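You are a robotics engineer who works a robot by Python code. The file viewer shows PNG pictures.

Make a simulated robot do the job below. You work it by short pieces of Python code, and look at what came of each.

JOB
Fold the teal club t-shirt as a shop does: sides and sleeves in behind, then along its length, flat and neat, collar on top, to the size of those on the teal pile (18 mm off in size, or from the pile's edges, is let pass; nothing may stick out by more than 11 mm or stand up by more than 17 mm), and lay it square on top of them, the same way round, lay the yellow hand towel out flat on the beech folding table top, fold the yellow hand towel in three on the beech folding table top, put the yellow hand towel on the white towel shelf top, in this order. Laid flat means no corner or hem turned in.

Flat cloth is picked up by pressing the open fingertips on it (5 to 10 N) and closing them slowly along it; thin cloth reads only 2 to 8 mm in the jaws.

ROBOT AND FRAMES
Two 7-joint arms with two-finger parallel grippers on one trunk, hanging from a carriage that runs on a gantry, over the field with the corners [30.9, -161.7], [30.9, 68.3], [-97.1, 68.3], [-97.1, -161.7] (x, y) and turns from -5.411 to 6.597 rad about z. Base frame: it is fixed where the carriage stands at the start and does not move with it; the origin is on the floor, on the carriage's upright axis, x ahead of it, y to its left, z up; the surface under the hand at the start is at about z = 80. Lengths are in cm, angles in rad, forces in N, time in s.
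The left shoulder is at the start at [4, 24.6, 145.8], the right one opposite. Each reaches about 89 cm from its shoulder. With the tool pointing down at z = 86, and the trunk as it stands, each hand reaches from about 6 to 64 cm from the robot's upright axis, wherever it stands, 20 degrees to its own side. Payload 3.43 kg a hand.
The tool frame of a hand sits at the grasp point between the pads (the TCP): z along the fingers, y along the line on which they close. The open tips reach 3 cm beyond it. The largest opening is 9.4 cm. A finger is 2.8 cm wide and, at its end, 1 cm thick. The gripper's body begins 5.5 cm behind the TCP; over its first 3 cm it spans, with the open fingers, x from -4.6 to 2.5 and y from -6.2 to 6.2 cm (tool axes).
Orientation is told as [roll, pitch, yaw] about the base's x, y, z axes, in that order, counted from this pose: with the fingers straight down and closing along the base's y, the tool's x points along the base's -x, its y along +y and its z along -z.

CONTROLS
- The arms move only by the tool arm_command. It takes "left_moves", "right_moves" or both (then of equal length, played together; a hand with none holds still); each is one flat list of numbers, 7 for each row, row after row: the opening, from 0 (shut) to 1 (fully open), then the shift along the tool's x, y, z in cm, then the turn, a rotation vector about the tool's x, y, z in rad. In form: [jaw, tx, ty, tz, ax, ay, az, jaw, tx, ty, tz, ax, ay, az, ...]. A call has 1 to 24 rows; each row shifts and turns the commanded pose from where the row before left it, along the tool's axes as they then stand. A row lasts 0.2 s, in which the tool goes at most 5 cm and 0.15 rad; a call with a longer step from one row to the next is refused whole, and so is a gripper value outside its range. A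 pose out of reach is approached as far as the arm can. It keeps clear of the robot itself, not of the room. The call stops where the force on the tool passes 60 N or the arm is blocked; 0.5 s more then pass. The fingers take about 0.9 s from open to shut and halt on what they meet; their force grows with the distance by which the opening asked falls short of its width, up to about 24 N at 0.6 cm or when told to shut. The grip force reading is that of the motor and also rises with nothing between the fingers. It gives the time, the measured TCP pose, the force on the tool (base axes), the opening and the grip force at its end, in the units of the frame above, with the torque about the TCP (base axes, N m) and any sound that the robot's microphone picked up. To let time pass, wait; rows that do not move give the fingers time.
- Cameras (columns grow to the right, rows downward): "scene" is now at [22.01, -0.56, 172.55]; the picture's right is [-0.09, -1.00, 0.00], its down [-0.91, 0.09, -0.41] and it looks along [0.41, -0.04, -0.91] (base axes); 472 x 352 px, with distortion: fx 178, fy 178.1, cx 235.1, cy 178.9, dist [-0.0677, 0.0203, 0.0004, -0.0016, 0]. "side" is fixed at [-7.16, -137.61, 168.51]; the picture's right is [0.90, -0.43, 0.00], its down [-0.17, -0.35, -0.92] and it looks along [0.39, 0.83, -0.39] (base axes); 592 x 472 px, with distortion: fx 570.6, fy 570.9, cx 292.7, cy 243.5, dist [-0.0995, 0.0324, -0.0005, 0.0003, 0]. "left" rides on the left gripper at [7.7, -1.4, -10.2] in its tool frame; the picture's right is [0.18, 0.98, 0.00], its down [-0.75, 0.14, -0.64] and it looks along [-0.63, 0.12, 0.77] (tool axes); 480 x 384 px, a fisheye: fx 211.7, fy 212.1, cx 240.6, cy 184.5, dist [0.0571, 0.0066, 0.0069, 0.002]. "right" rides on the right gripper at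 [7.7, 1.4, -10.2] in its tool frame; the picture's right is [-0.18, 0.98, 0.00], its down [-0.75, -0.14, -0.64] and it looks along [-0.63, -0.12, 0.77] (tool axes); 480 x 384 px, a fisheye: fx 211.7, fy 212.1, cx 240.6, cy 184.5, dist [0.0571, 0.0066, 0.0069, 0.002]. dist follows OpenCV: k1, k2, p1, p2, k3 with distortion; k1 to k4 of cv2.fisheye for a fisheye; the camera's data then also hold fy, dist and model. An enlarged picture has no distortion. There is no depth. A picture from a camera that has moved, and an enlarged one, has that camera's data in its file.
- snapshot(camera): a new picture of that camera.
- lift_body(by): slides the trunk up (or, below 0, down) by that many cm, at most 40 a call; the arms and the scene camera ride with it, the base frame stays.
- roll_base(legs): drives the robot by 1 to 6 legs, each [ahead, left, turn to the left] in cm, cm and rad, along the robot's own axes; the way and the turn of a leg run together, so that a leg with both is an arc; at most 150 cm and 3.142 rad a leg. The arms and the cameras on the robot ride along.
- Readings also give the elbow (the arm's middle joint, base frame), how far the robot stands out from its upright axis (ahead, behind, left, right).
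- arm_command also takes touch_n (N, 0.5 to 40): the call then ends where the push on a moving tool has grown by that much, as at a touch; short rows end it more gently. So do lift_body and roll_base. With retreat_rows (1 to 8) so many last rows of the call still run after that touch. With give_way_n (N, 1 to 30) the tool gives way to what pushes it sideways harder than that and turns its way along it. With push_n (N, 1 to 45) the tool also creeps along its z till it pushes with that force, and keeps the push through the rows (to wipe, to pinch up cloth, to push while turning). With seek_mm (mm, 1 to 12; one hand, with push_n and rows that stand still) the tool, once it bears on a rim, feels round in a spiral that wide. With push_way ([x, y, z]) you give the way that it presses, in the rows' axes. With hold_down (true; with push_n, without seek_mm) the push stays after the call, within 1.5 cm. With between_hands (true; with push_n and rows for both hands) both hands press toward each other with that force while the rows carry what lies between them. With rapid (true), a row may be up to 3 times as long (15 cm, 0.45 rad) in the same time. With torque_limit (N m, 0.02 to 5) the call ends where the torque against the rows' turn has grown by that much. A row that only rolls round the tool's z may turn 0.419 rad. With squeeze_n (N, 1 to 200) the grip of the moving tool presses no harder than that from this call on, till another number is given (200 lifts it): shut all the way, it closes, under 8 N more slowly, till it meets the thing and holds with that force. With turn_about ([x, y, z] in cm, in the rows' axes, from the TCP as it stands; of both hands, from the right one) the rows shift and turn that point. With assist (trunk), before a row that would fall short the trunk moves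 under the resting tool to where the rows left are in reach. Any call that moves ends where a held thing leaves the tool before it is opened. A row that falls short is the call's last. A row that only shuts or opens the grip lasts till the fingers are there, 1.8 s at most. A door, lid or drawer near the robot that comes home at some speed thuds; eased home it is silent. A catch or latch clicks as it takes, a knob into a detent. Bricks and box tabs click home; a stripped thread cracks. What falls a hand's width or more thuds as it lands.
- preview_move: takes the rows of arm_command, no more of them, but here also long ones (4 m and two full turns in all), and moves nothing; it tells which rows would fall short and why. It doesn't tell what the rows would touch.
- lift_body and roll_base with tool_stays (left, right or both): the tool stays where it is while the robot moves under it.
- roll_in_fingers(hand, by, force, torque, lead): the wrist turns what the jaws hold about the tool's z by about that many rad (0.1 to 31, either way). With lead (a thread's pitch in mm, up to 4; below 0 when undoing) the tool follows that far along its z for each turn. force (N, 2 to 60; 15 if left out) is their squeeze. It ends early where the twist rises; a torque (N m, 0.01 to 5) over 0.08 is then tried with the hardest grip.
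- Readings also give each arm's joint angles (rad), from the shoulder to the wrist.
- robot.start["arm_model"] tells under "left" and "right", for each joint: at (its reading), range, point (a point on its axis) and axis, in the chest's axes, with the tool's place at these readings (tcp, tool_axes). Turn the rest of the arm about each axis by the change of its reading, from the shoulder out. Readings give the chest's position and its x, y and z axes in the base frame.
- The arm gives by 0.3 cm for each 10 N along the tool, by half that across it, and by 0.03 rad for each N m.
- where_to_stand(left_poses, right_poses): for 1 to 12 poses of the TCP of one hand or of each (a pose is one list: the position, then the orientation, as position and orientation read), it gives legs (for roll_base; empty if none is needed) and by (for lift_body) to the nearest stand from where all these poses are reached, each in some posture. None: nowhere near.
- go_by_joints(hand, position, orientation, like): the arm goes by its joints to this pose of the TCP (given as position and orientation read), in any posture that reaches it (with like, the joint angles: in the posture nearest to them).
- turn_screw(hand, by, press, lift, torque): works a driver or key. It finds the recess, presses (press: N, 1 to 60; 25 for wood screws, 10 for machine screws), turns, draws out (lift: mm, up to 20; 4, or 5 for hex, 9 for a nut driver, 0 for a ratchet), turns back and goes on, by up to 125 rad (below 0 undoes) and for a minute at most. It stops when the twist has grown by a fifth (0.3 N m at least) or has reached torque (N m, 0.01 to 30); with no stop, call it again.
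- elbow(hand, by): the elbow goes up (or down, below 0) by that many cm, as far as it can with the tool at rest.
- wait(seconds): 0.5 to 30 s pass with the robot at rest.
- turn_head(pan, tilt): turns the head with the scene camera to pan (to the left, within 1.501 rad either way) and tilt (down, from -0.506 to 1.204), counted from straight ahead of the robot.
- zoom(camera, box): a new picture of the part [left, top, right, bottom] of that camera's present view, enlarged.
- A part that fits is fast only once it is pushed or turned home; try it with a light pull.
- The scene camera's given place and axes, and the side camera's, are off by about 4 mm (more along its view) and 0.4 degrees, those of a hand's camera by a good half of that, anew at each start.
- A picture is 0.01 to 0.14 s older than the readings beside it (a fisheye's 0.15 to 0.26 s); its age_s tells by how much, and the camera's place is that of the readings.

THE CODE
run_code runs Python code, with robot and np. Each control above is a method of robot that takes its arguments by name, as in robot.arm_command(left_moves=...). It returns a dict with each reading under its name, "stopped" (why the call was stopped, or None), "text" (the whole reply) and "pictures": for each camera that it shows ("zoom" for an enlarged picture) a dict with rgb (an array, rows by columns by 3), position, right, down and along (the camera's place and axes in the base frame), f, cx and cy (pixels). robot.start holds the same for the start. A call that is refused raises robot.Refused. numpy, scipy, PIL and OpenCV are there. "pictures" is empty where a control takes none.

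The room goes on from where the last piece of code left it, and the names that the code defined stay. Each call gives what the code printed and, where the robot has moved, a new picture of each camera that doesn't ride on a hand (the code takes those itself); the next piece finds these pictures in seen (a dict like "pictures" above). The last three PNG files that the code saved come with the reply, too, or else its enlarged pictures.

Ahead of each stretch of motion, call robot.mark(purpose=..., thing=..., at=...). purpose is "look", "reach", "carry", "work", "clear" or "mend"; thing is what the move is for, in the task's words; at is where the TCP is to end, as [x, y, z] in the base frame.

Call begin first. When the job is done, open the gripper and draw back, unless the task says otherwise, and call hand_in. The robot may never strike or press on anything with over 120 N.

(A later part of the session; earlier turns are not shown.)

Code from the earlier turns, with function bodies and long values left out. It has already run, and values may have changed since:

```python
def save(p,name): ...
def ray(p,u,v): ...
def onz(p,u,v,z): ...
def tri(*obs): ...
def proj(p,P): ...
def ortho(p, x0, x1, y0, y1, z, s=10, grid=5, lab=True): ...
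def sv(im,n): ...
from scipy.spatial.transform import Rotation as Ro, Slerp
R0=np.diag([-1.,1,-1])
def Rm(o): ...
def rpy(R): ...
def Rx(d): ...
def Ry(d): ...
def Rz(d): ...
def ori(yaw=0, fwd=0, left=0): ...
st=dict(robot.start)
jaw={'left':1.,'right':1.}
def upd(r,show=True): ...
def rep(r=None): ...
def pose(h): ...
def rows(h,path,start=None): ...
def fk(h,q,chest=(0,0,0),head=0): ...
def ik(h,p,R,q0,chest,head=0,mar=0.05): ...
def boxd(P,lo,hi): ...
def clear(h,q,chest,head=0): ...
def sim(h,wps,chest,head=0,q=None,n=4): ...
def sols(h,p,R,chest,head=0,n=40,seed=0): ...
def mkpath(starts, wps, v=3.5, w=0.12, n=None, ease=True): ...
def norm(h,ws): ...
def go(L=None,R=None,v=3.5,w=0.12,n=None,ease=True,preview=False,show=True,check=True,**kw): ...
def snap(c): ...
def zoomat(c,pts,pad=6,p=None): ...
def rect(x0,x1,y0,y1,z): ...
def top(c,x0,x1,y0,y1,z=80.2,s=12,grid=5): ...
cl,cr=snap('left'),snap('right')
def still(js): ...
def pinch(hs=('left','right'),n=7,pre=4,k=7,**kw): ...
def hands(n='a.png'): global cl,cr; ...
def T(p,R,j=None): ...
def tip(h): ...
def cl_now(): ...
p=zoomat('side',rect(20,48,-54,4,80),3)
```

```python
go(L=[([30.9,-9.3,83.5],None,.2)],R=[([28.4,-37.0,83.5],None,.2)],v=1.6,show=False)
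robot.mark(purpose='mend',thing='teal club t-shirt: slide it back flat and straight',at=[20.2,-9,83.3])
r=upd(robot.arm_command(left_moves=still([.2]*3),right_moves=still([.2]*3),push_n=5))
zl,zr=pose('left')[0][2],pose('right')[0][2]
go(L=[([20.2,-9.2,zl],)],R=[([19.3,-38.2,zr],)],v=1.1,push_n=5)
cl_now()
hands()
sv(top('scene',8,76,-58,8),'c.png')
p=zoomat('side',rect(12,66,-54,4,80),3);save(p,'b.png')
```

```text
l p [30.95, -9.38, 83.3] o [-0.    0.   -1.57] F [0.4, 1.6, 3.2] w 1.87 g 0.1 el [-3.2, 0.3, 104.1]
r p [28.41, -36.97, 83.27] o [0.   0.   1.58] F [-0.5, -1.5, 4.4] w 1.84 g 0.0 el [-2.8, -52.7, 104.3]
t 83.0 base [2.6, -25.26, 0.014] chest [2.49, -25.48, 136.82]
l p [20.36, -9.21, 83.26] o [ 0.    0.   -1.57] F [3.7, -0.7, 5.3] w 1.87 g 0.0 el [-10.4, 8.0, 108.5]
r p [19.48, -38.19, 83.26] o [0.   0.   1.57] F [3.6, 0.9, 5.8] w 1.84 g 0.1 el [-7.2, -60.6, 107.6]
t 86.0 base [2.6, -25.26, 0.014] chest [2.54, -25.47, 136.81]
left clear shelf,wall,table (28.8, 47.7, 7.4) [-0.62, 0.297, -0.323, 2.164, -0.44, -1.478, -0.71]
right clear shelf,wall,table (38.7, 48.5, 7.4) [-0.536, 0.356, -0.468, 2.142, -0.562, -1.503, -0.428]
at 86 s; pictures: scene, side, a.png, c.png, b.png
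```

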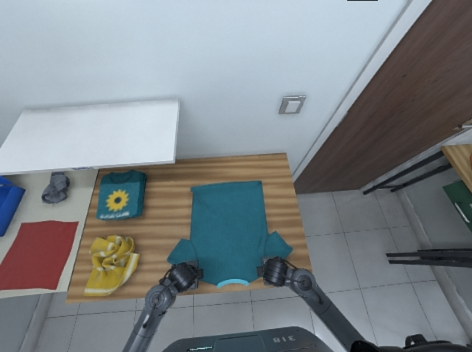

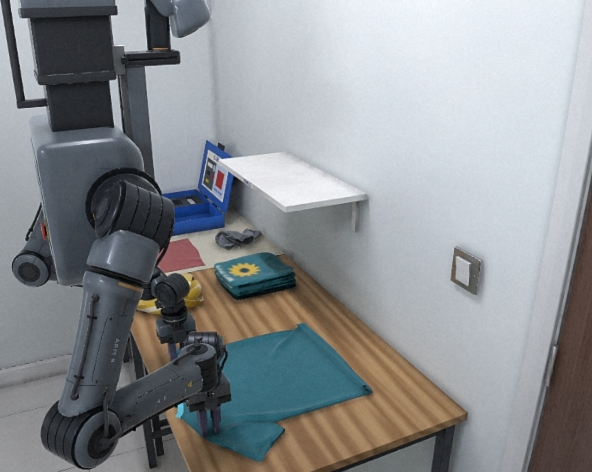

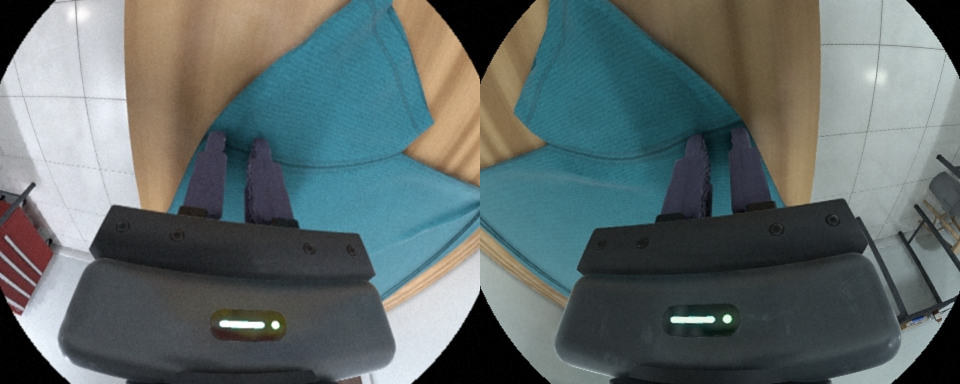

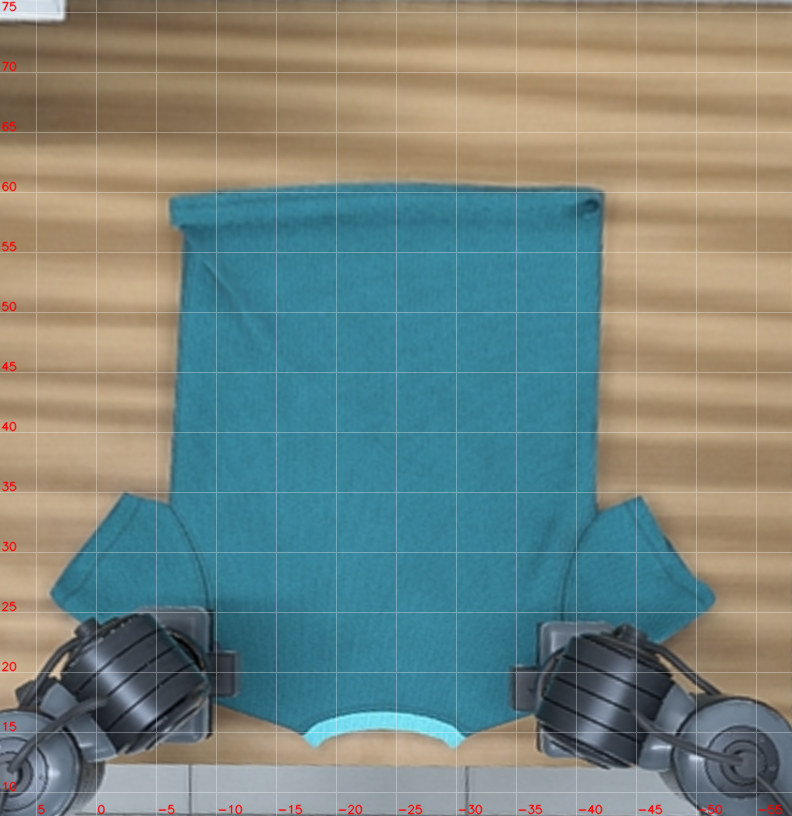

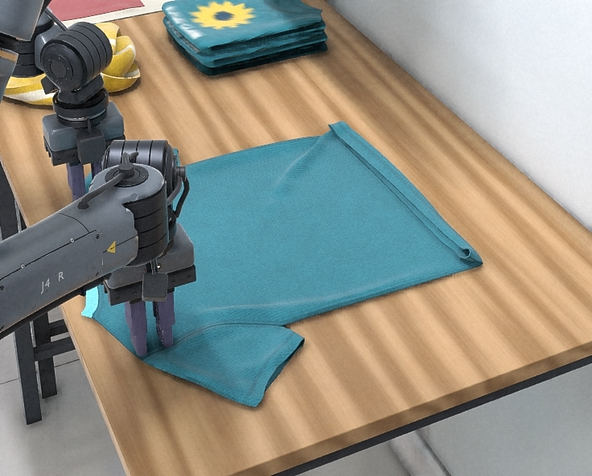

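```python
robot.mark(purpose='mend',thing='teal club t-shirt hem: stroke it open',at=[55,-9.3,83.3])
go(L=[([20.4,-9.2,85.5],),([36,-9.3,87],),T([55.1,-9.3,82.8],ori(-90,6.5),.13)],R=[([19.5,-38.2,85.5],),([36,-39,87],),T([55.1,-39.6,82.8],ori(90,6.5),.13)],v=3.5)
cl_now()
hands()
sv(np.hstack([ortho(cl,48,66,-18,-2,80.6,30,2),ortho(cr,48,66,-47,-31,80.6,30,2)]),'b.png')
sv(top('scene',8,76,-58,8),'c.png')
```

```text
l p [54.64, -9.14, 85.43] o [ 0.1   0.   -1.57] F [-0.4, 1.4, 0.6] w 1.29 g 0.1 el [17.7, -1.5, 104.8]
r p [54.59, -39.76, 85.46] o [-0.11  0.    1.57] F [1.3, -0.8, -0.1] w 1.22 g 0.2 el [18.3, -49.3, 104.8]
t 89.1 base [2.6, -25.26, 0.014] chest [2.47, -25.48, 136.81]
left clear shelf,wall,table (7.9, 14.2, 9.2) [0.253, -0.01, -0.141, 1.396, -0.398, -1.543, -1.037]
right clear shelf,wall,table (25.9, 14.1, 9.2) [0.257, -0.005, -0.164, 1.396, -0.49, -1.536, -0.906]
at 89 s; pictures: scene, side, a.png, b.png, c.png
```

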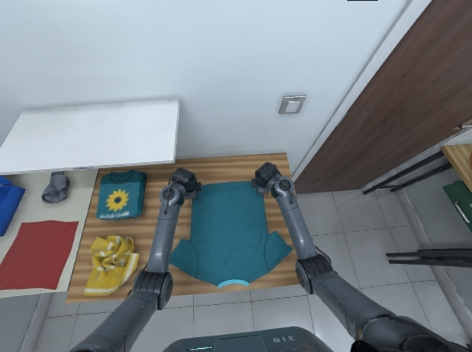

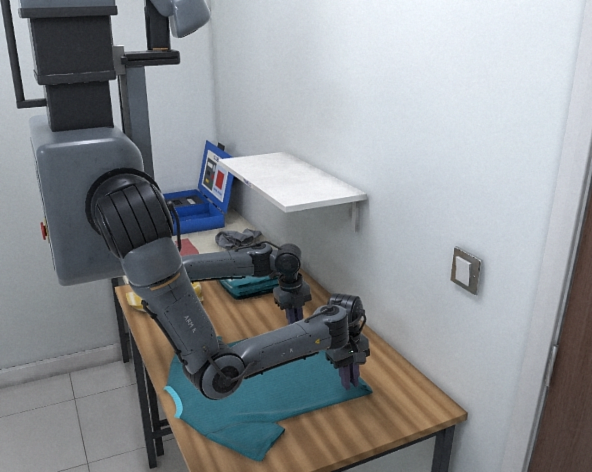

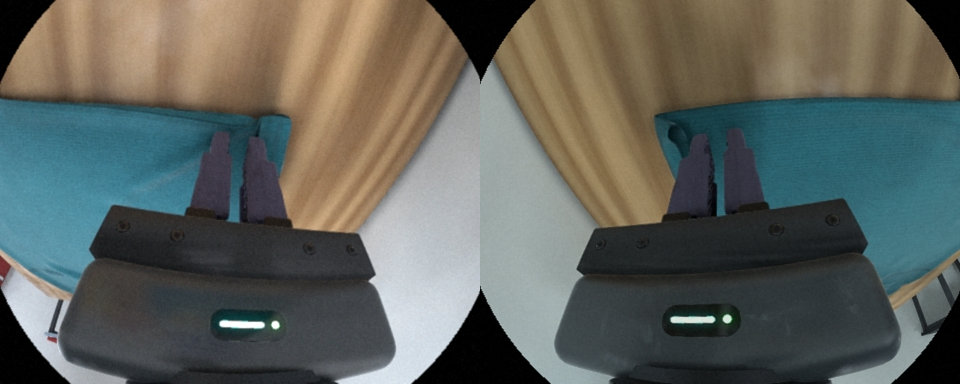

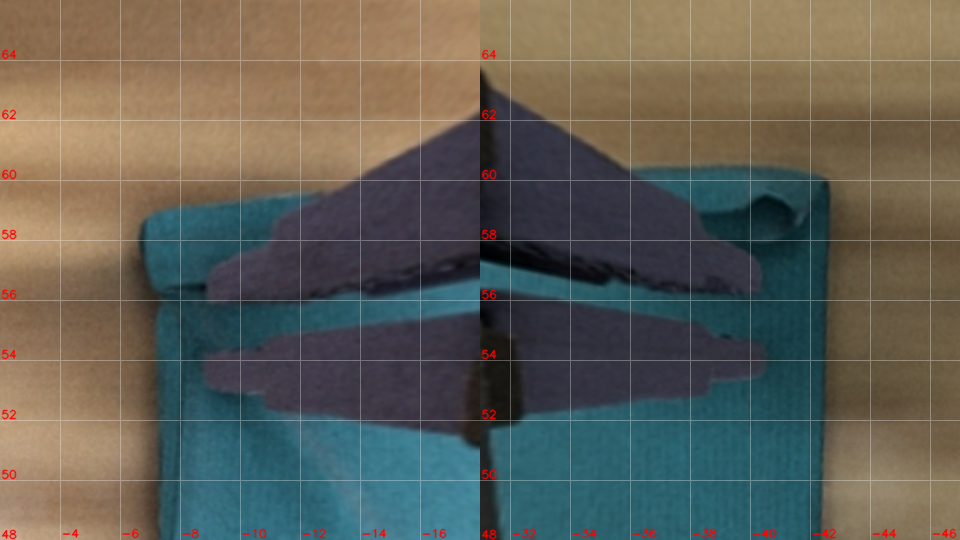

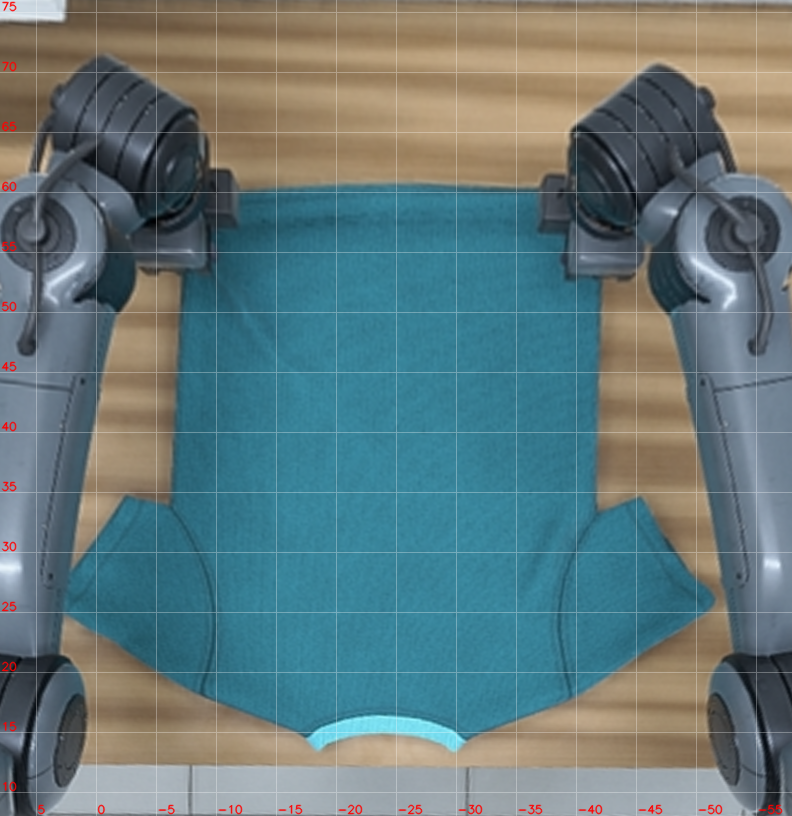

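```python
def stroke_pose(A,g,yaw,dh=.25,dirn=(1,0)):
    # finger A's tip centre fixed at A; the other finger lies toward dirn, dh higher
    t=np.arcsin(dh/(g+1));d=np.array([dirn[0],dirn[1],0.]);d/=np.linalg.norm(d)
    ax=np.cross(d,[0,0,1.]);Q=Ro.from_rotvec(ax*t).as_matrix();R=Q@Rz(yaw)@R0
    return T(np.array(A)+(g/2+.5)*(Q@d),R,g/9.4)
AL,AR=[53.7,-9.5,80.45],[54.6,-39.9,80.45]
go(L=[stroke_pose(AL,1.25,-90)],R=[stroke_pose(AR,1.25,90)],v=1.2,show=False)
r=upd(robot.arm_command(left_moves=still([jaw['left']]*4),right_moves=still([jaw['right']]*4),push_n=6))
def stroke_rows(h,A,yaw,g0,g1,N,dh=.25,dirn=(1,0)):
    gs=np.linspace(g0,g1,N+1);P=[stroke_pose(A,g,yaw,dh,dirn) for g in gs]
    path=[(P[0][0],P[0][1],P[1][2])]+[(P[i][0],P[i][1],P[min(i+1,N)][2]) for i in range(1,N+1)]
    return rows(h,path,P[0][:2])
r=upd(robot.arm_command(left_moves=stroke_rows('left',AL,-90,1.25,9.4,18),right_moves=stroke_rows('right',AR,90,1.25,9.4,18),push_n=6));jaw.update(left=1.,right=1.)
hands()
p=zoomat('side',rect(48,68,-46,-4,80),3);save(p,'b.png')
sv(top('scene',8,76,-58,8),'c.png')
```

```text
l p [54.49, -9.45, 83.44] o [ 0.11  0.   -1.57] F [-0.5, 2.0, 5.9] w 1.29 g 0.4 el [17.6, -0.9, 104.8]
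r p [55.47, -39.84, 83.39] o [-0.11  0.    1.57] F [-0.8, -1.2, 7.6] w 1.26 g 0.8 el [19.3, -49.9, 105.2]
t 90.9 base [2.59, -25.26, 0.014] chest [2.5, -25.48, 136.82]
l p [58.9, -9.47, 83.39] o [ 0.02  0.   -1.57] F [-2.6, 1.0, 4.1] w 9.38 g 0.2 el [23.9, -2.1, 107.7]
r p [59.71, -39.89, 83.34] o [-0.02  0.    1.57] F [-0.5, -2.1, 5.1] w 9.38 g 0.1 el [25.3, -48.5, 108.4]
t 95.8 base [2.6, -25.26, 0.014] chest [2.5, -25.47, 136.81]
at 96 s; pictures: scene, side, a.png, b.png, c.png
```

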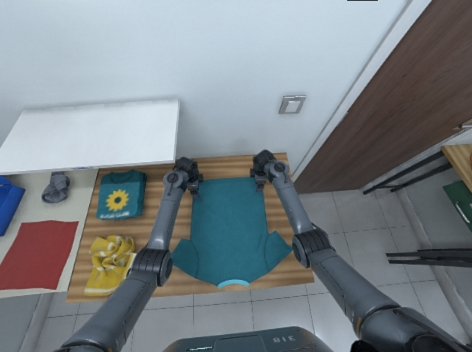

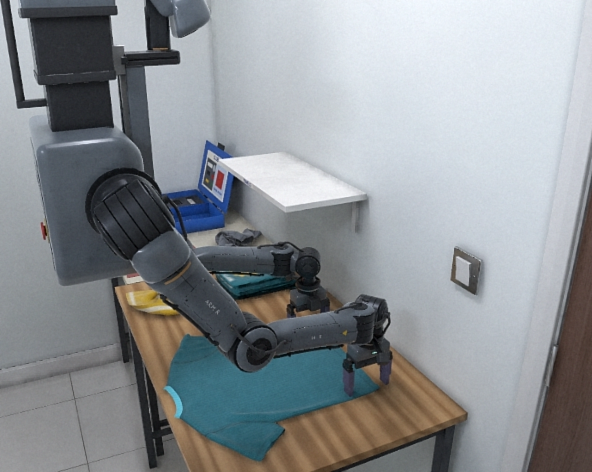

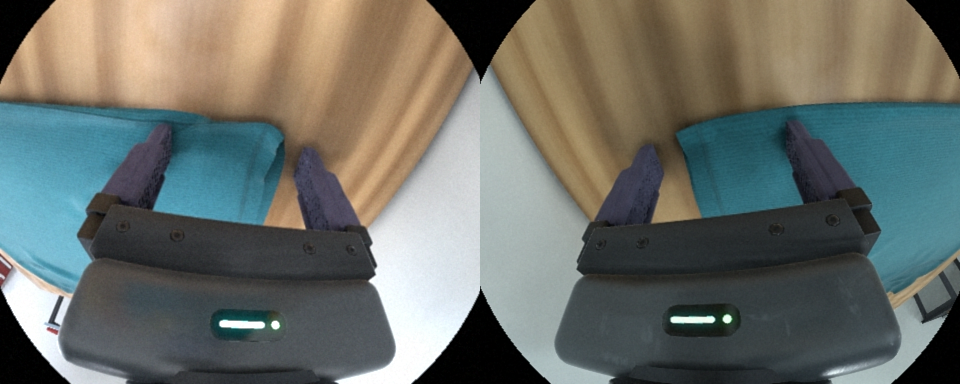

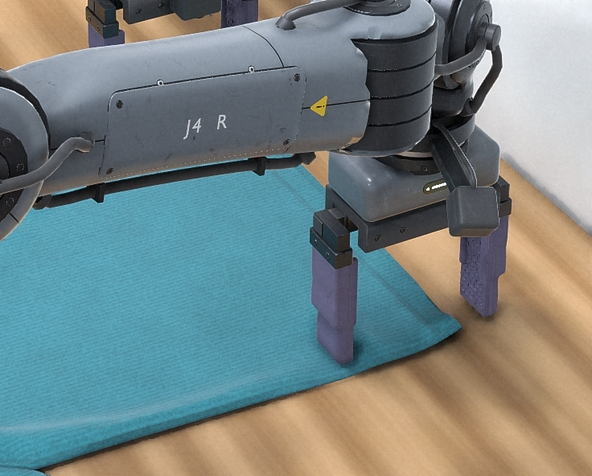

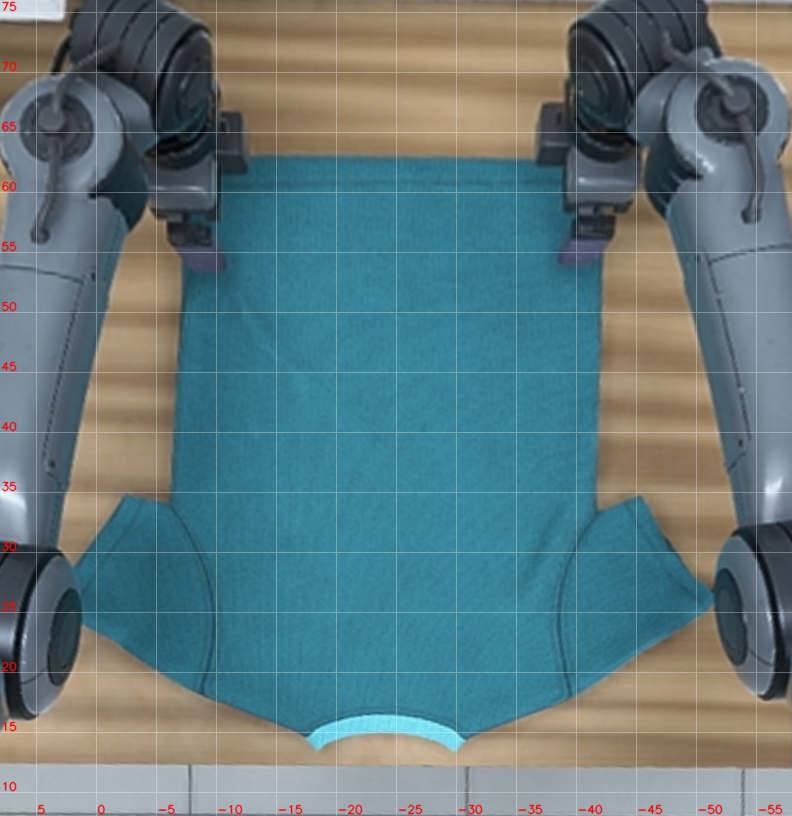

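```python
sv(np.hstack([ortho(cl,44,68,-16,-2,80.3,30,2),ortho(cr,44,68,-47,-33,80.3,30,2)]),'a.png')
p1=robot.zoom(camera='left',box=[130,80,330,230])['pictures']['zoom'];p2=robot.zoom(camera='right',box=[150,80,350,230])['pictures']['zoom']
sv(np.hstack([p1['rgb'],p2['rgb']]),'b.png')
```

```text
at 96 s; pictures: a.png, b.png
```

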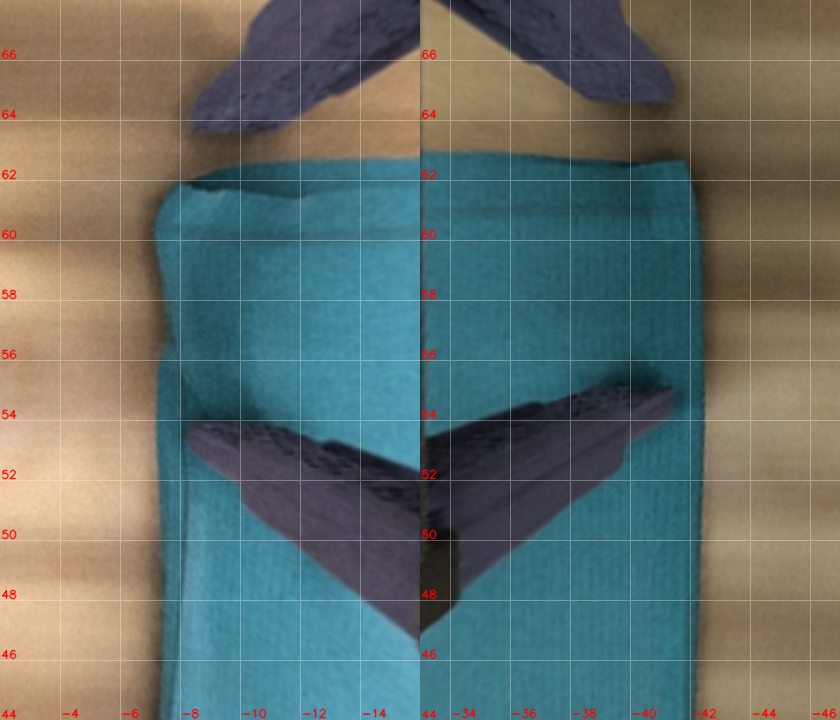

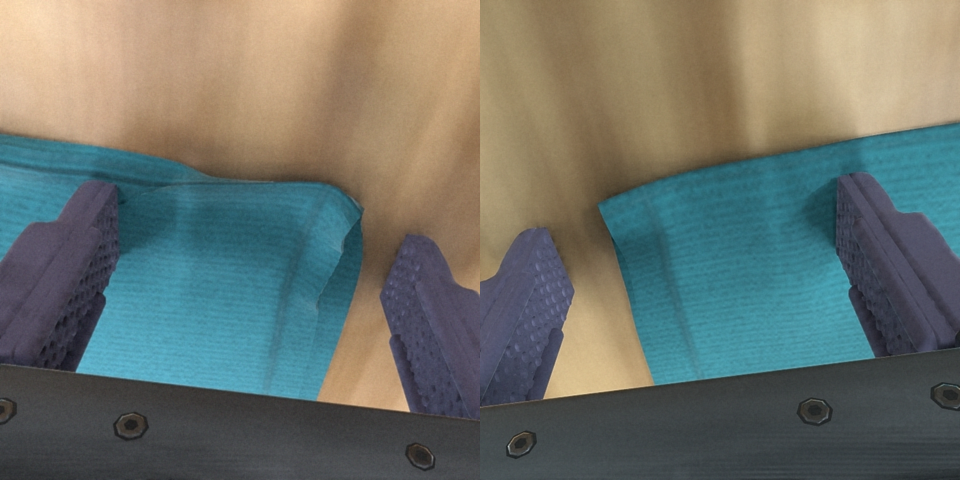

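```python
def flap(p0,p1,hk,t0,t1,K=8,zend=81.6,yaw=90):
    # fingertip path for a side fold; t: lean toward +y in degrees
    out=[]
    for u in np.linspace(0,1,K+1)[1:]:
        a=np.pi*u;s=(1-np.cos(a))/2;s=.6*s+.4*u
        d=abs(p1[1]-p0[1])/2
        z=80.3+(zend-80.3)*u+hk*d*np.sin(a)
        out.append(T([p0[0]+(p1[0]-p0[0])*s,p0[1]+(p1[1]-p0[1])*s,z],ori(yaw,0,t0+(t1-t0)*u)))
    return out
qd0=np.array([0.1,0.1,-0.1,1.6,0.,-1.6,0.])
for base,hd,L0,L1,R0_,R1,t0,t1 in (((27,-77,134),np.radians(85),(27,-50),(27,-18),(61,-41),(61,-28),20,-8),((29,-59,134),np.radians(85),(27,2),(27,-30),(61,-8.5),(61,-19.5),0,42)):
    print(base)
    for h,a,b in (('left',L0,L1),('right',R0_,R1)):
        w0=T([*a,80.3],ori(90,0,t0));q,e=ik(h,w0[0],w0[1],qd0,base,hd)
        sim(h,[w0]+flap(a,b,.7,t0,t1,4),base,hd,q,n=2)
```

```text
(27, -77, 134)
l [ 27.  -51.   83.1] err 0.0/0.0 q [ 0.34  0.46 -1.56  1.99  0.4  -1.56  1.24] el [ -9. -59. 104.] clr shelf,wall,table [49.4 40.9  7.2]
l [ 27.  -44.7  91.5] err 0.0/0.0 q [ 0.17  0.33 -1.09  2.08  0.42 -1.81  0.78] el [ -5. -63. 102.] clr shelf,wall,table [40.  40.9 11.4]
l [ 27.  -34.3  95.1] err 0.0/0.0 q [ 0.25  0.07 -0.73  1.86  0.4  -1.95  0.43] el [  3. -60. 102.] clr shelf,wall,table [29.5 40.9 15.9]
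l [ 27.  -24.   92.2] err 0.0/0.0 q [ 0.44 -0.13 -0.46  1.38  0.33 -1.86  0.24] el [ 10. -55. 105.] clr shelf,wall,table [22.3 40.9 15.8]
l [ 27.  -17.6  84.6] err 0.0/0.0 q [ 0.73 -0.26 -0.19  0.65  0.19 -1.55  0.21] el [ 14. -48. 112.] clr shelf,wall,table [21.8 40.9  8.6]
r [ 61.  -42.   83.1] err 0.0/0.0 q [-0.26 -0.24  0.41  1.98 -0.34 -1.33 -0.22] el [ 45. -80. 101.] clr shelf,wall,table [35.6  6.9  7.2]
r [ 61.  -39.2  86.8] err 0.0/0.0 q [-0.14 -0.16  0.33  1.97 -0.29 -1.59 -0.16] el [ 47. -76. 100.] clr shelf,wall,table [29.3  6.9  9.1]
r [ 61.  -34.8  88.5] err 0.0/0.0 q [ 0.04 -0.07  0.25  1.83 -0.24 -1.76 -0.1 ] el [ 51. -71. 100.] clr shelf,wall,table [22.3  6.9 11.9]
r [ 61.  -30.4  87.5] err 0.0/0.0 q [ 0.22 -0.01  0.18  1.58 -0.2  -1.81 -0.06] el [ 53. -65. 102.] clr shelf,wall,table [16.6  6.9 11.7]
r [ 61.  -27.6  84.6] err 0.0/0.0 q [ 0.36  0.04  0.12  1.3  -0.17 -1.8  -0.04] el [ 55. -61. 103.] clr shelf,wall,table [14.5  6.9  8.6]
(29, -59, 134)
l [27.   2.  83.3] err 0.0/0.0 q [ 0.65 -0.2  -0.23  0.77  0.13 -1.45  0.27] el [ 14. -31. 110.] clr shelf,wall,table [22.9 40.9  7.5]
l [27.  -4.6 91.5] err 0.0/0.0 q [ 0.36 -0.05 -0.47  1.5   0.2  -1.69  0.36] el [  9. -39. 103.] clr shelf,wall,table [19.5 40.9 11.7]
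l [ 27.  -15.1  95. ] err 0.0/0.0 q [ 0.22  0.24 -0.8   1.98  0.25 -1.73  0.66] el [ -0. -43. 102.] clr shelf,wall,table [19.4 40.9 15.4]
l [ 27.  -25.6  91.8] err 0.0/0.0 q [ 0.53  0.56 -1.51  2.17  0.17 -1.65  1.42] el [ -9. -36. 108.] clr shelf,wall,table [25.1 40.9 13.6]
l [ 27.  -32.   83.8] err 0.0/0.0 q [ 0.95  0.29 -2.28  2.    0.14 -1.68  2.17] el [ -0. -27. 113.] clr shelf,wall,table [33.9 40.9  3.5]
r [61.  -8.5 83.3] err 0.0/0.0 q [ 0.3   0.02  0.07  1.35 -0.05 -1.65 -0.11] el [ 56. -44. 103.] clr shelf,wall,table [9.9 6.9 7.5]
r [ 61.  -11.1  86.3] err 0.0/0.0 q [ 0.12 -0.02  0.12  1.65 -0.06 -1.59 -0.14] el [ 54. -50. 101.] clr shelf,wall,table [7.8 6.9 9.1]
r [ 61.  -15.1  87.6] err 0.0/0.0 q [-0.07 -0.12  0.21  1.89 -0.11 -1.45 -0.21] el [ 51. -56. 100.] clr shelf,wall,table [ 9.   6.9 11.1]
r [ 61.  -19.   86.6] err 0.0/0.0 q [-0.23 -0.28  0.37  2.01 -0.31 -1.19 -0.24] el [ 45. -61. 101.] clr shelf,wall,table [14.4  6.9  8.4]
r [ 61.  -21.5  83.8] err 0.0/0.0 q [-0.36 -0.3   0.44  1.98 -0.48 -0.85 -0.16] el [ 44. -65. 102.] clr shelf,wall,table [21.5  6.9  3.5]
at 96 s; pictures: none, as the robot has not moved
```

```python
robot.mark(purpose='reach',thing='teal club t-shirt: right sleeve and hem corner',at=[27,-49,84])
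go(L=[([58.7,-9.5,86],),([46,-12,87.5],ori(-50),.6),([35,-16,90],ori(20),.33)],R=[([59.5,-39.9,86],),([50,-42,88.5],ori(60),.6),([41,-45,90],ori(20),.33)],v=3.5,w=.14)
cl_now()
def drive(x,y,hd,**kw):
    x0,y0,h0=st['robot x, y, heading'];c=np.array(st['chest position'][:2]);th=hd-h0
    D=Rz(-np.degrees(h0+th/2))[:2,:2]@(np.array([x,y])-c)/np.sinc(th/2/np.pi)
    r=upd(robot.roll_base(legs=[[float(D[0]),float(D[1]),float(th)]],**kw));return r
P0=top('scene',8,72,-58,8);sv(P0,'c.png');SC0=zoomat('scene',rect(8,72,-58,8,80),2)
```

```text
PREVIEW 17 right hand would fall short: row 15, 16 (row 15: the arm would meet the robot's body; short by 0.8 cm and 0.07 rad; another posture of the arm reaches the last pose; with assist the robot looks for a place from which the rows are in reach)
Traceback (most recent call last):
  File "code33", line 3, in <module>
    go(L=[([58.7,-9.5,86],),([46,-12,87.5],ori(-50),.6),([35,-16,90],ori(20),.33)],R=[([59.5,-39.9,86],),([50,-42,88.5],ori(60),.6),([41,-45,90],ori(20),.33)],v=3.5,w=.14)
    ~~^^^^^^^^^^^^^^^^^^^^^^^^^^^^^^^^^^^^^^^^^^^^^^^^^^^^^^^^^^^^^^^^^^^^^^^^^^^^^^^^^^^^^^^^^^^^^^^^^^^^^^^^^^^^^^^^^^^^^^^^^^^^^^^^^^^^^^^^^^^^^^^^^^^^^^^^^^^^^^^^^^^^^
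  File "code10", line 36, in go
    raise RuntimeError('not in reach')
RuntimeError: not in reach
at 96 s; pictures: scene, side
```

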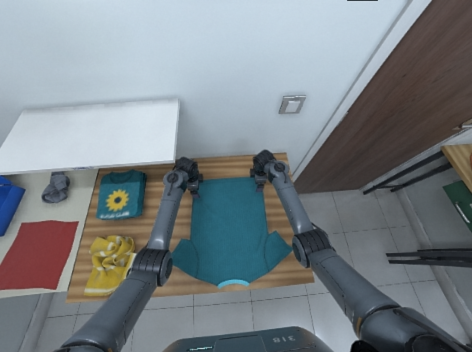

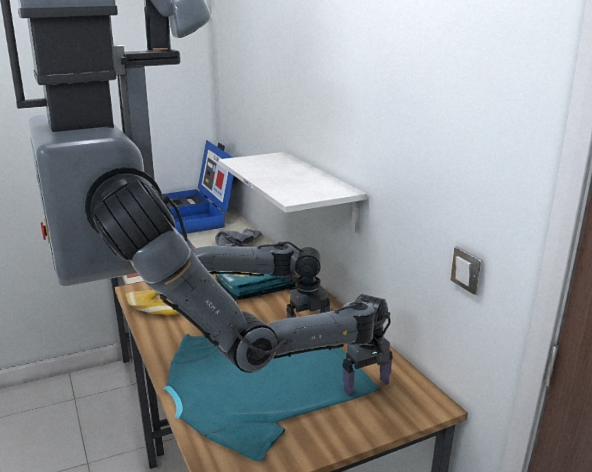

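```python
r=drive(20,-80,np.radians(70));print(r['text'][:120]);cl_now()
```

```text
Traceback (most recent call last):
  File "code34", line 2, in <module>
    r=drive(20,-80,np.radians(70));print(r['text'][:120]);cl_now()
      ^^^^^
NameError: name 'drive' is not defined
at 96 s; pictures: none, as the robot has not moved
```

```python
def drive(x,y,hd,**kw):
    x0,y0,h0=st['robot x, y, heading'];c=np.array(st['chest position'][:2]);th=hd-h0
    D=Rz(-np.degrees(h0+th/2))[:2,:2]@(np.array([x,y])-c)/np.sinc(th/2/np.pi)
    r=upd(robot.roll_base(legs=[[float(D[0]),float(D[1]),float(th)]],**kw));return r
for e,o in (([41,-45,88],ori(20)),([41,-45,89],ori(20,15)),([42,-48,89],ori(20,15)),([41,-45,90],ori(60)),([44,-48,88],ori(20,8))):
    go(L=[([58.7,-9.5,86],),([46,-12,87.5],ori(-50),.6),([35,-16,89],ori(20,15),.33)],R=[([59.5,-39.9,86],),([50,-42,88],ori(60),.6),(e,o,.33)],v=3.5,w=.14,preview=True)
```

```text
PREVIEW 17 every row is in reach
PREVIEW 17 every row is in reach
PREVIEW 17 every row is in reach
PREVIEW 17 every row is in reach
PREVIEW 17 every row is in reach
at 96 s; pictures: scene, side
```

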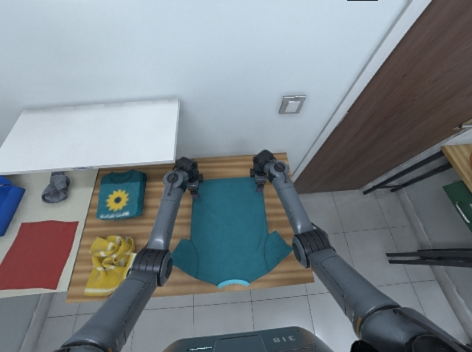

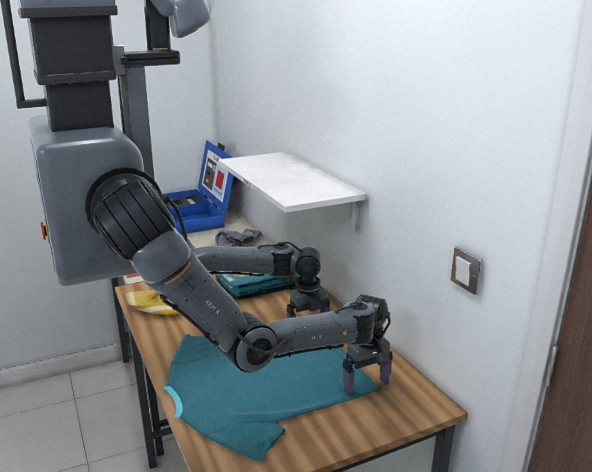

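```python
go(L=[([58.7,-9.5,86],),([46,-12,87.5],ori(-50),.6),([35,-16,89],ori(20,15),.33)],R=[([59.5,-39.9,86],),([50,-42,88],ori(60),.6),([42,-48,89],ori(20,15),.33)],v=3.5,w=.14)
cl_now()
SC0=zoomat('scene',rect(8,72,-58,8,80),2);sv(ortho(SC0,8,72,-58,8,80.3,12),'a.png')
assert min(tip('left')[2],tip('right')[2])>85
r=drive(20,-80,np.radians(70));print(r['text'][:120]);cl_now()
sv(top('scene',8,72,-58,8),'c.png')
```

```text
l p [34.89, -15.94, 88.58] o [-0.1  -0.25  0.36] F [1.1, 1.1, 0.4] w 3.09 g 0.1 el [6.1, 10.4, 104.7]
r p [42.02, -48.03, 88.64] o [-0.09 -0.25  0.36] F [1.3, -0.4, -0.5] w 3.06 g 0.0 el [1.1, -50.9, 103.3]
t 100.2 base [2.6, -25.26, 0.014] chest [2.48, -25.47, 136.8]
left clear shelf,wall,table (18.7, 36.9, 12.4) [-0.063, 0.407, -0.894, 2.065, 0.517, -1.536, 0.787]
right clear shelf,wall,table (35.4, 29.6, 12.5) [-0.258, 0.03, -0.044, 2.019, -0.077, -1.494, -0.213]
l p [21.85, -45.13, 88.6] o [-0.1  -0.25  1.61] F [0.4, 0.5, 0.8] w 3.09 g 0.0 el [-12.1, -64.2, 104.7]
r p [54.5, -48.47, 88.64] o [-0.09 -0.25  1.62] F [1.0, 0.8, 0.6] w 3.06 g 0.0 el [44.5, -88.3, 103.3]
t 103.7 base [20.84, -79.15, 1.259] chest [20.72, -78.91, 136.81]
time: 103.7
left_position: [21.85, -45.13, 88.6]
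left_orientation: [-0.096, -0.253, 1.614]
left_ft_force: [0.4, 0.5, 0.8
left clear shelf,wall,table (44.7, 46.7, 12.4) [-0.061, 0.407, -0.895, 2.065, 0.515, -1.538, 0.785]
right clear shelf,wall,table (38.1, 14.0, 12.5) [-0.258, 0.03, -0.045, 2.019, -0.079, -1.496, -0.213]
at 104 s; pictures: scene, side, a.png, c.png
```

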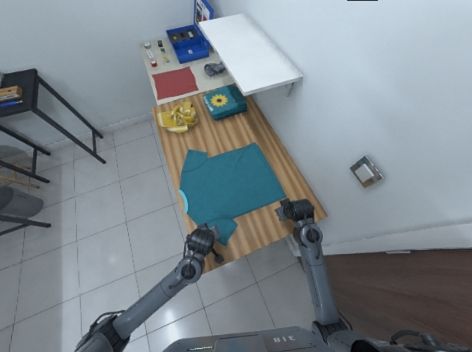

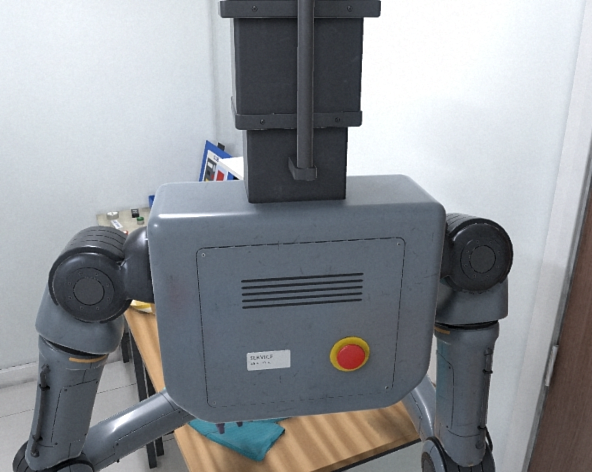

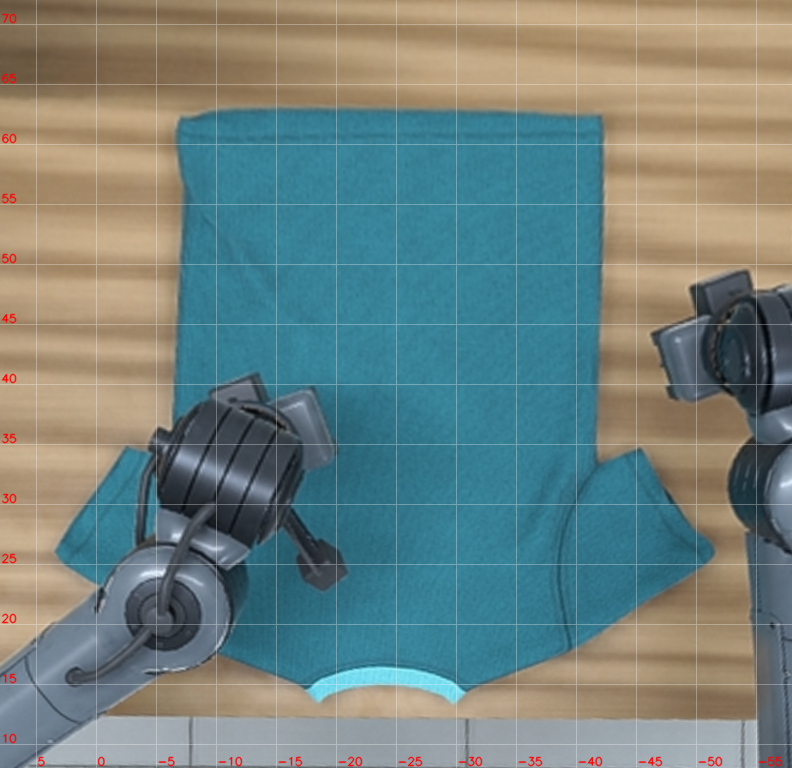

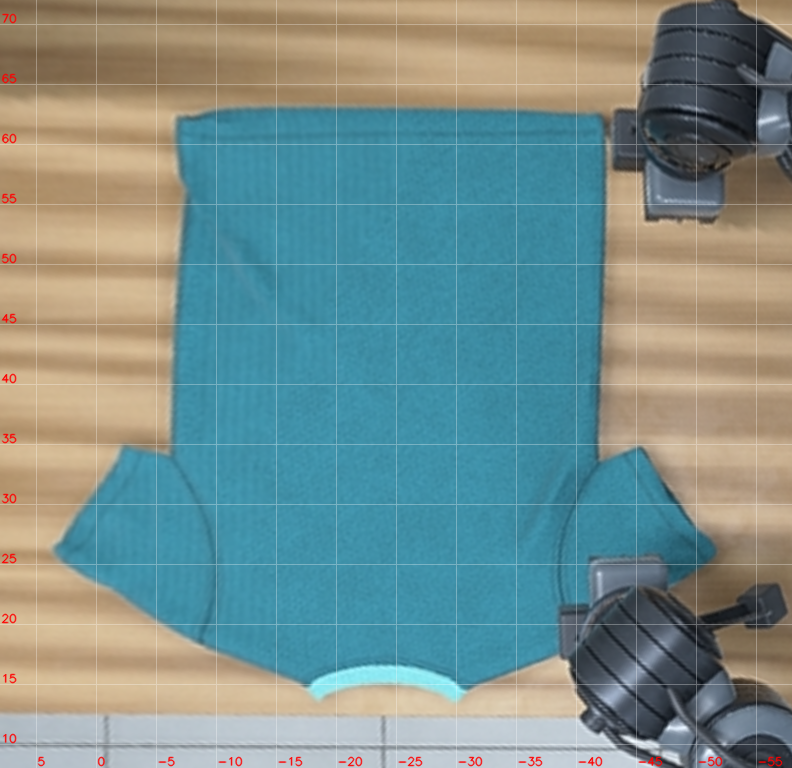

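```python
go(L=[([26.3,-49.8,86.2],ori(90),.27)],R=[([59.6,-41.9,86.2],ori(90),.3)],v=2.5)
cl_now()
hands()
sv(np.hstack([ortho(cl,18,36,-56,-42,80.3,32,1*2),ortho(cr,50,68,-48,-34,80.3,32,2)]),'b.png')
def tipmarks(h,cam,z=80.3):
    p,R=pose(h);g=st[h+'_width']/2
    P=[p+R@[a,b,3] for a in(1.4,) for b in(-g,g)]
    o=cam['position'];return [np.round(o+(x-o)*(z-o[2])/(x[2]-o[2]),2)[:2].tolist() for x in P]
print(tipmarks('left',cl),tipmarks('right',cr))
```

```text
l p [26.35, -49.87, 86.25] o [-0.   -0.    1.57] F [-0.9, 0.4, 1.0] w 2.58 g 0.1 el [-5.1, -66.4, 103.0]
r p [59.67, -41.87, 86.21] o [0.   0.   1.57] F [0.9, 0.2, -0.5] w 2.75 g 0.1 el [47.5, -75.9, 103.5]
t 105.4 base [20.86, -79.18, 1.259] chest [20.77, -78.93, 136.8]
left clear shelf,wall,table (42.2, 41.5, 10.4) [-0.059, 0.185, -0.864, 1.894, 0.476, -1.73, 0.717]
right clear shelf,wall,table (27.7, 8.2, 10.4) [0.119, -0.007, 0.052, 1.585, -0.086, -1.71, -0.278]
[[27.61, -49.85], [24.45, -49.87]] [[61.64, -41.92], [58.28, -41.91]]
at 105 s; pictures: scene, side, a.png, b.png
```

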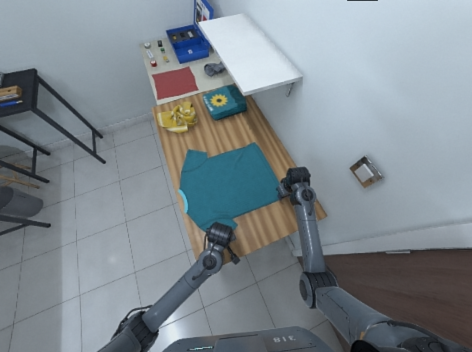

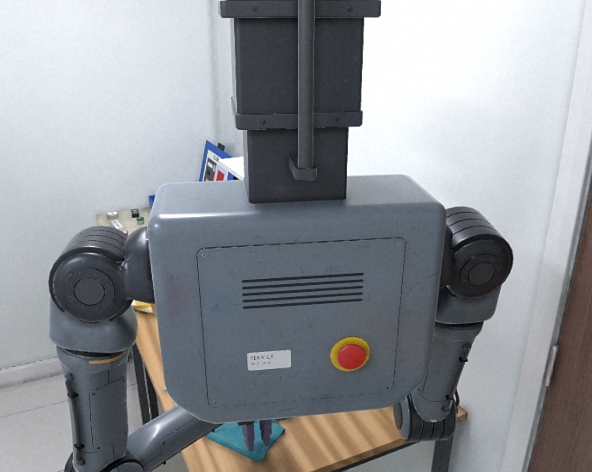

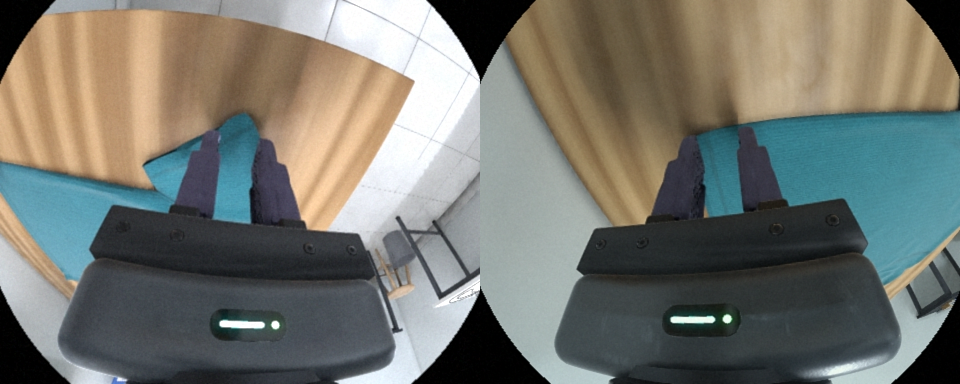

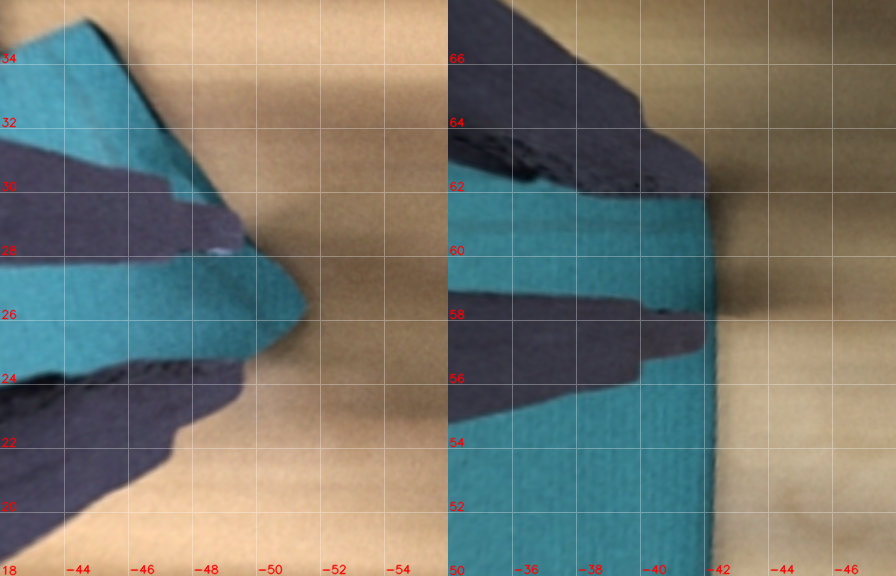

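```python
go(L=[([26.3,-49.65,83.55],)],R=[([59.6,-41.8,83.55],)],v=1.2,show=False)
def pinch(hs=('left','right'),n=7,pre=3,k=4,**kw):
    def js(h):
        g=jaw[h];a=[x for x in np.linspace(g,0,k+1)[1:-1] if x>.125]
        return [g]*pre+a+[0,0,0]
    J={h:js(h) for h in hs};m=max(len(v) for v in J.values())
    r=robot.arm_command(**{h+'_moves':still(J[h]+[0]*(m-len(J[h]))) for h in hs},push_n=n,**kw)
    for h in hs: jaw[h]=0.
    return upd(r)
r=pinch(k=6)
def arc(p0,p1,hk,tl,K=10,zend=81.6,yaw=90,z0=80.3):
    out=[]
    for u in np.linspace(0,1,K+1)[1:]:
        a=np.pi*u;s=.8*(1-np.cos(a))/2+.2*u;d=abs(p1[1]-p0[1])/2
        z=z0+(zend-z0)*u+hk*d*np.sin(a)
        out.append(T([p0[0]+(p1[0]-p0[0])*s,p0[1]+(p1[1]-p0[1])*s,z],ori(yaw,0,np.interp(u,np.linspace(0,1,len(tl)),tl))))
    return out
LA=arc(tip('left'),(26.5,-22.3),.86,[0,12,14,5,-6],zend=81.9);RA=arc(tip('right'),(59.6,-30.8),.9,[0,3,3,-2,-8],zend=81.9)
go(L=LA,R=RA,v=2.2,preview=True)
hands()
```

```text
l p [26.41, -49.54, 83.25] o [-0.   -0.    1.57] F [0.2, 0.8, 6.4] w 0.41 g 6.8 el [-4.3, -67.7, 102.9]
r p [59.73, -41.69, 83.25] o [-0.   -0.    1.57] F [0.4, 1.5, 5.6] w 0.17 g 24.4 el [47.8, -76.0, 103.5]
t 115.4 base [20.86, -79.18, 1.259] chest [20.8, -78.93, 136.8]
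PREVIEW 20 every row is in reach
at 115 s; pictures: scene, side, a.png
```

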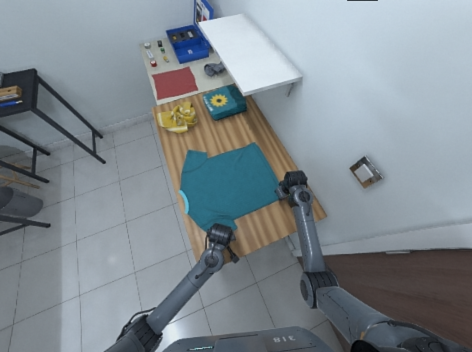

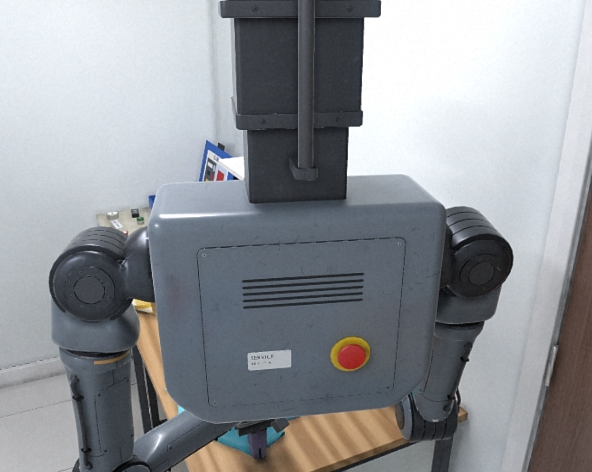

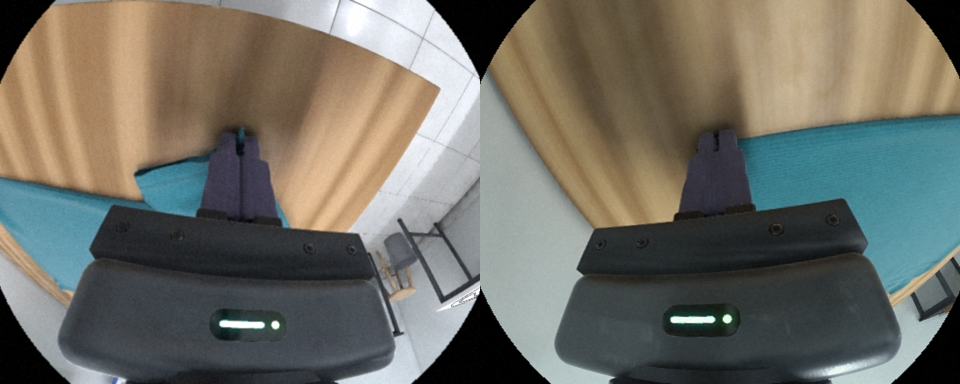

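```python
robot.mark(purpose='work',thing='teal club t-shirt: fold right side and sleeve in behind',at=[26.5,-22.3,85])
go(L=LA[:4],R=RA[:4],v=2.0)
hands()
sv(top('scene',8,72,-58,8),'c.png')
p=zoomat('scene',rect(20,66,-46,-28,80)+[[26,-40,93]],3);save(p,'b.png')
```

```text
l p [26.45, -40.56, 94.71] o [ 0.   -0.22  1.57] F [-1.5, -0.5, -0.1] w 0.37 g 7.1 el [-5.6, -57.8, 104.49]
r p [59.57, -38.16, 88.22] o [ 0.   -0.05  1.57] F [0.2, 0.7, 0.0] w 0.17 g 23.6 el [47.7, -73.2, 104.2]
t 117.9 base [20.86, -79.18, 1.259] chest [20.77, -78.95, 136.8]
at 118 s; pictures: scene, side, a.png, c.png, b.png
```

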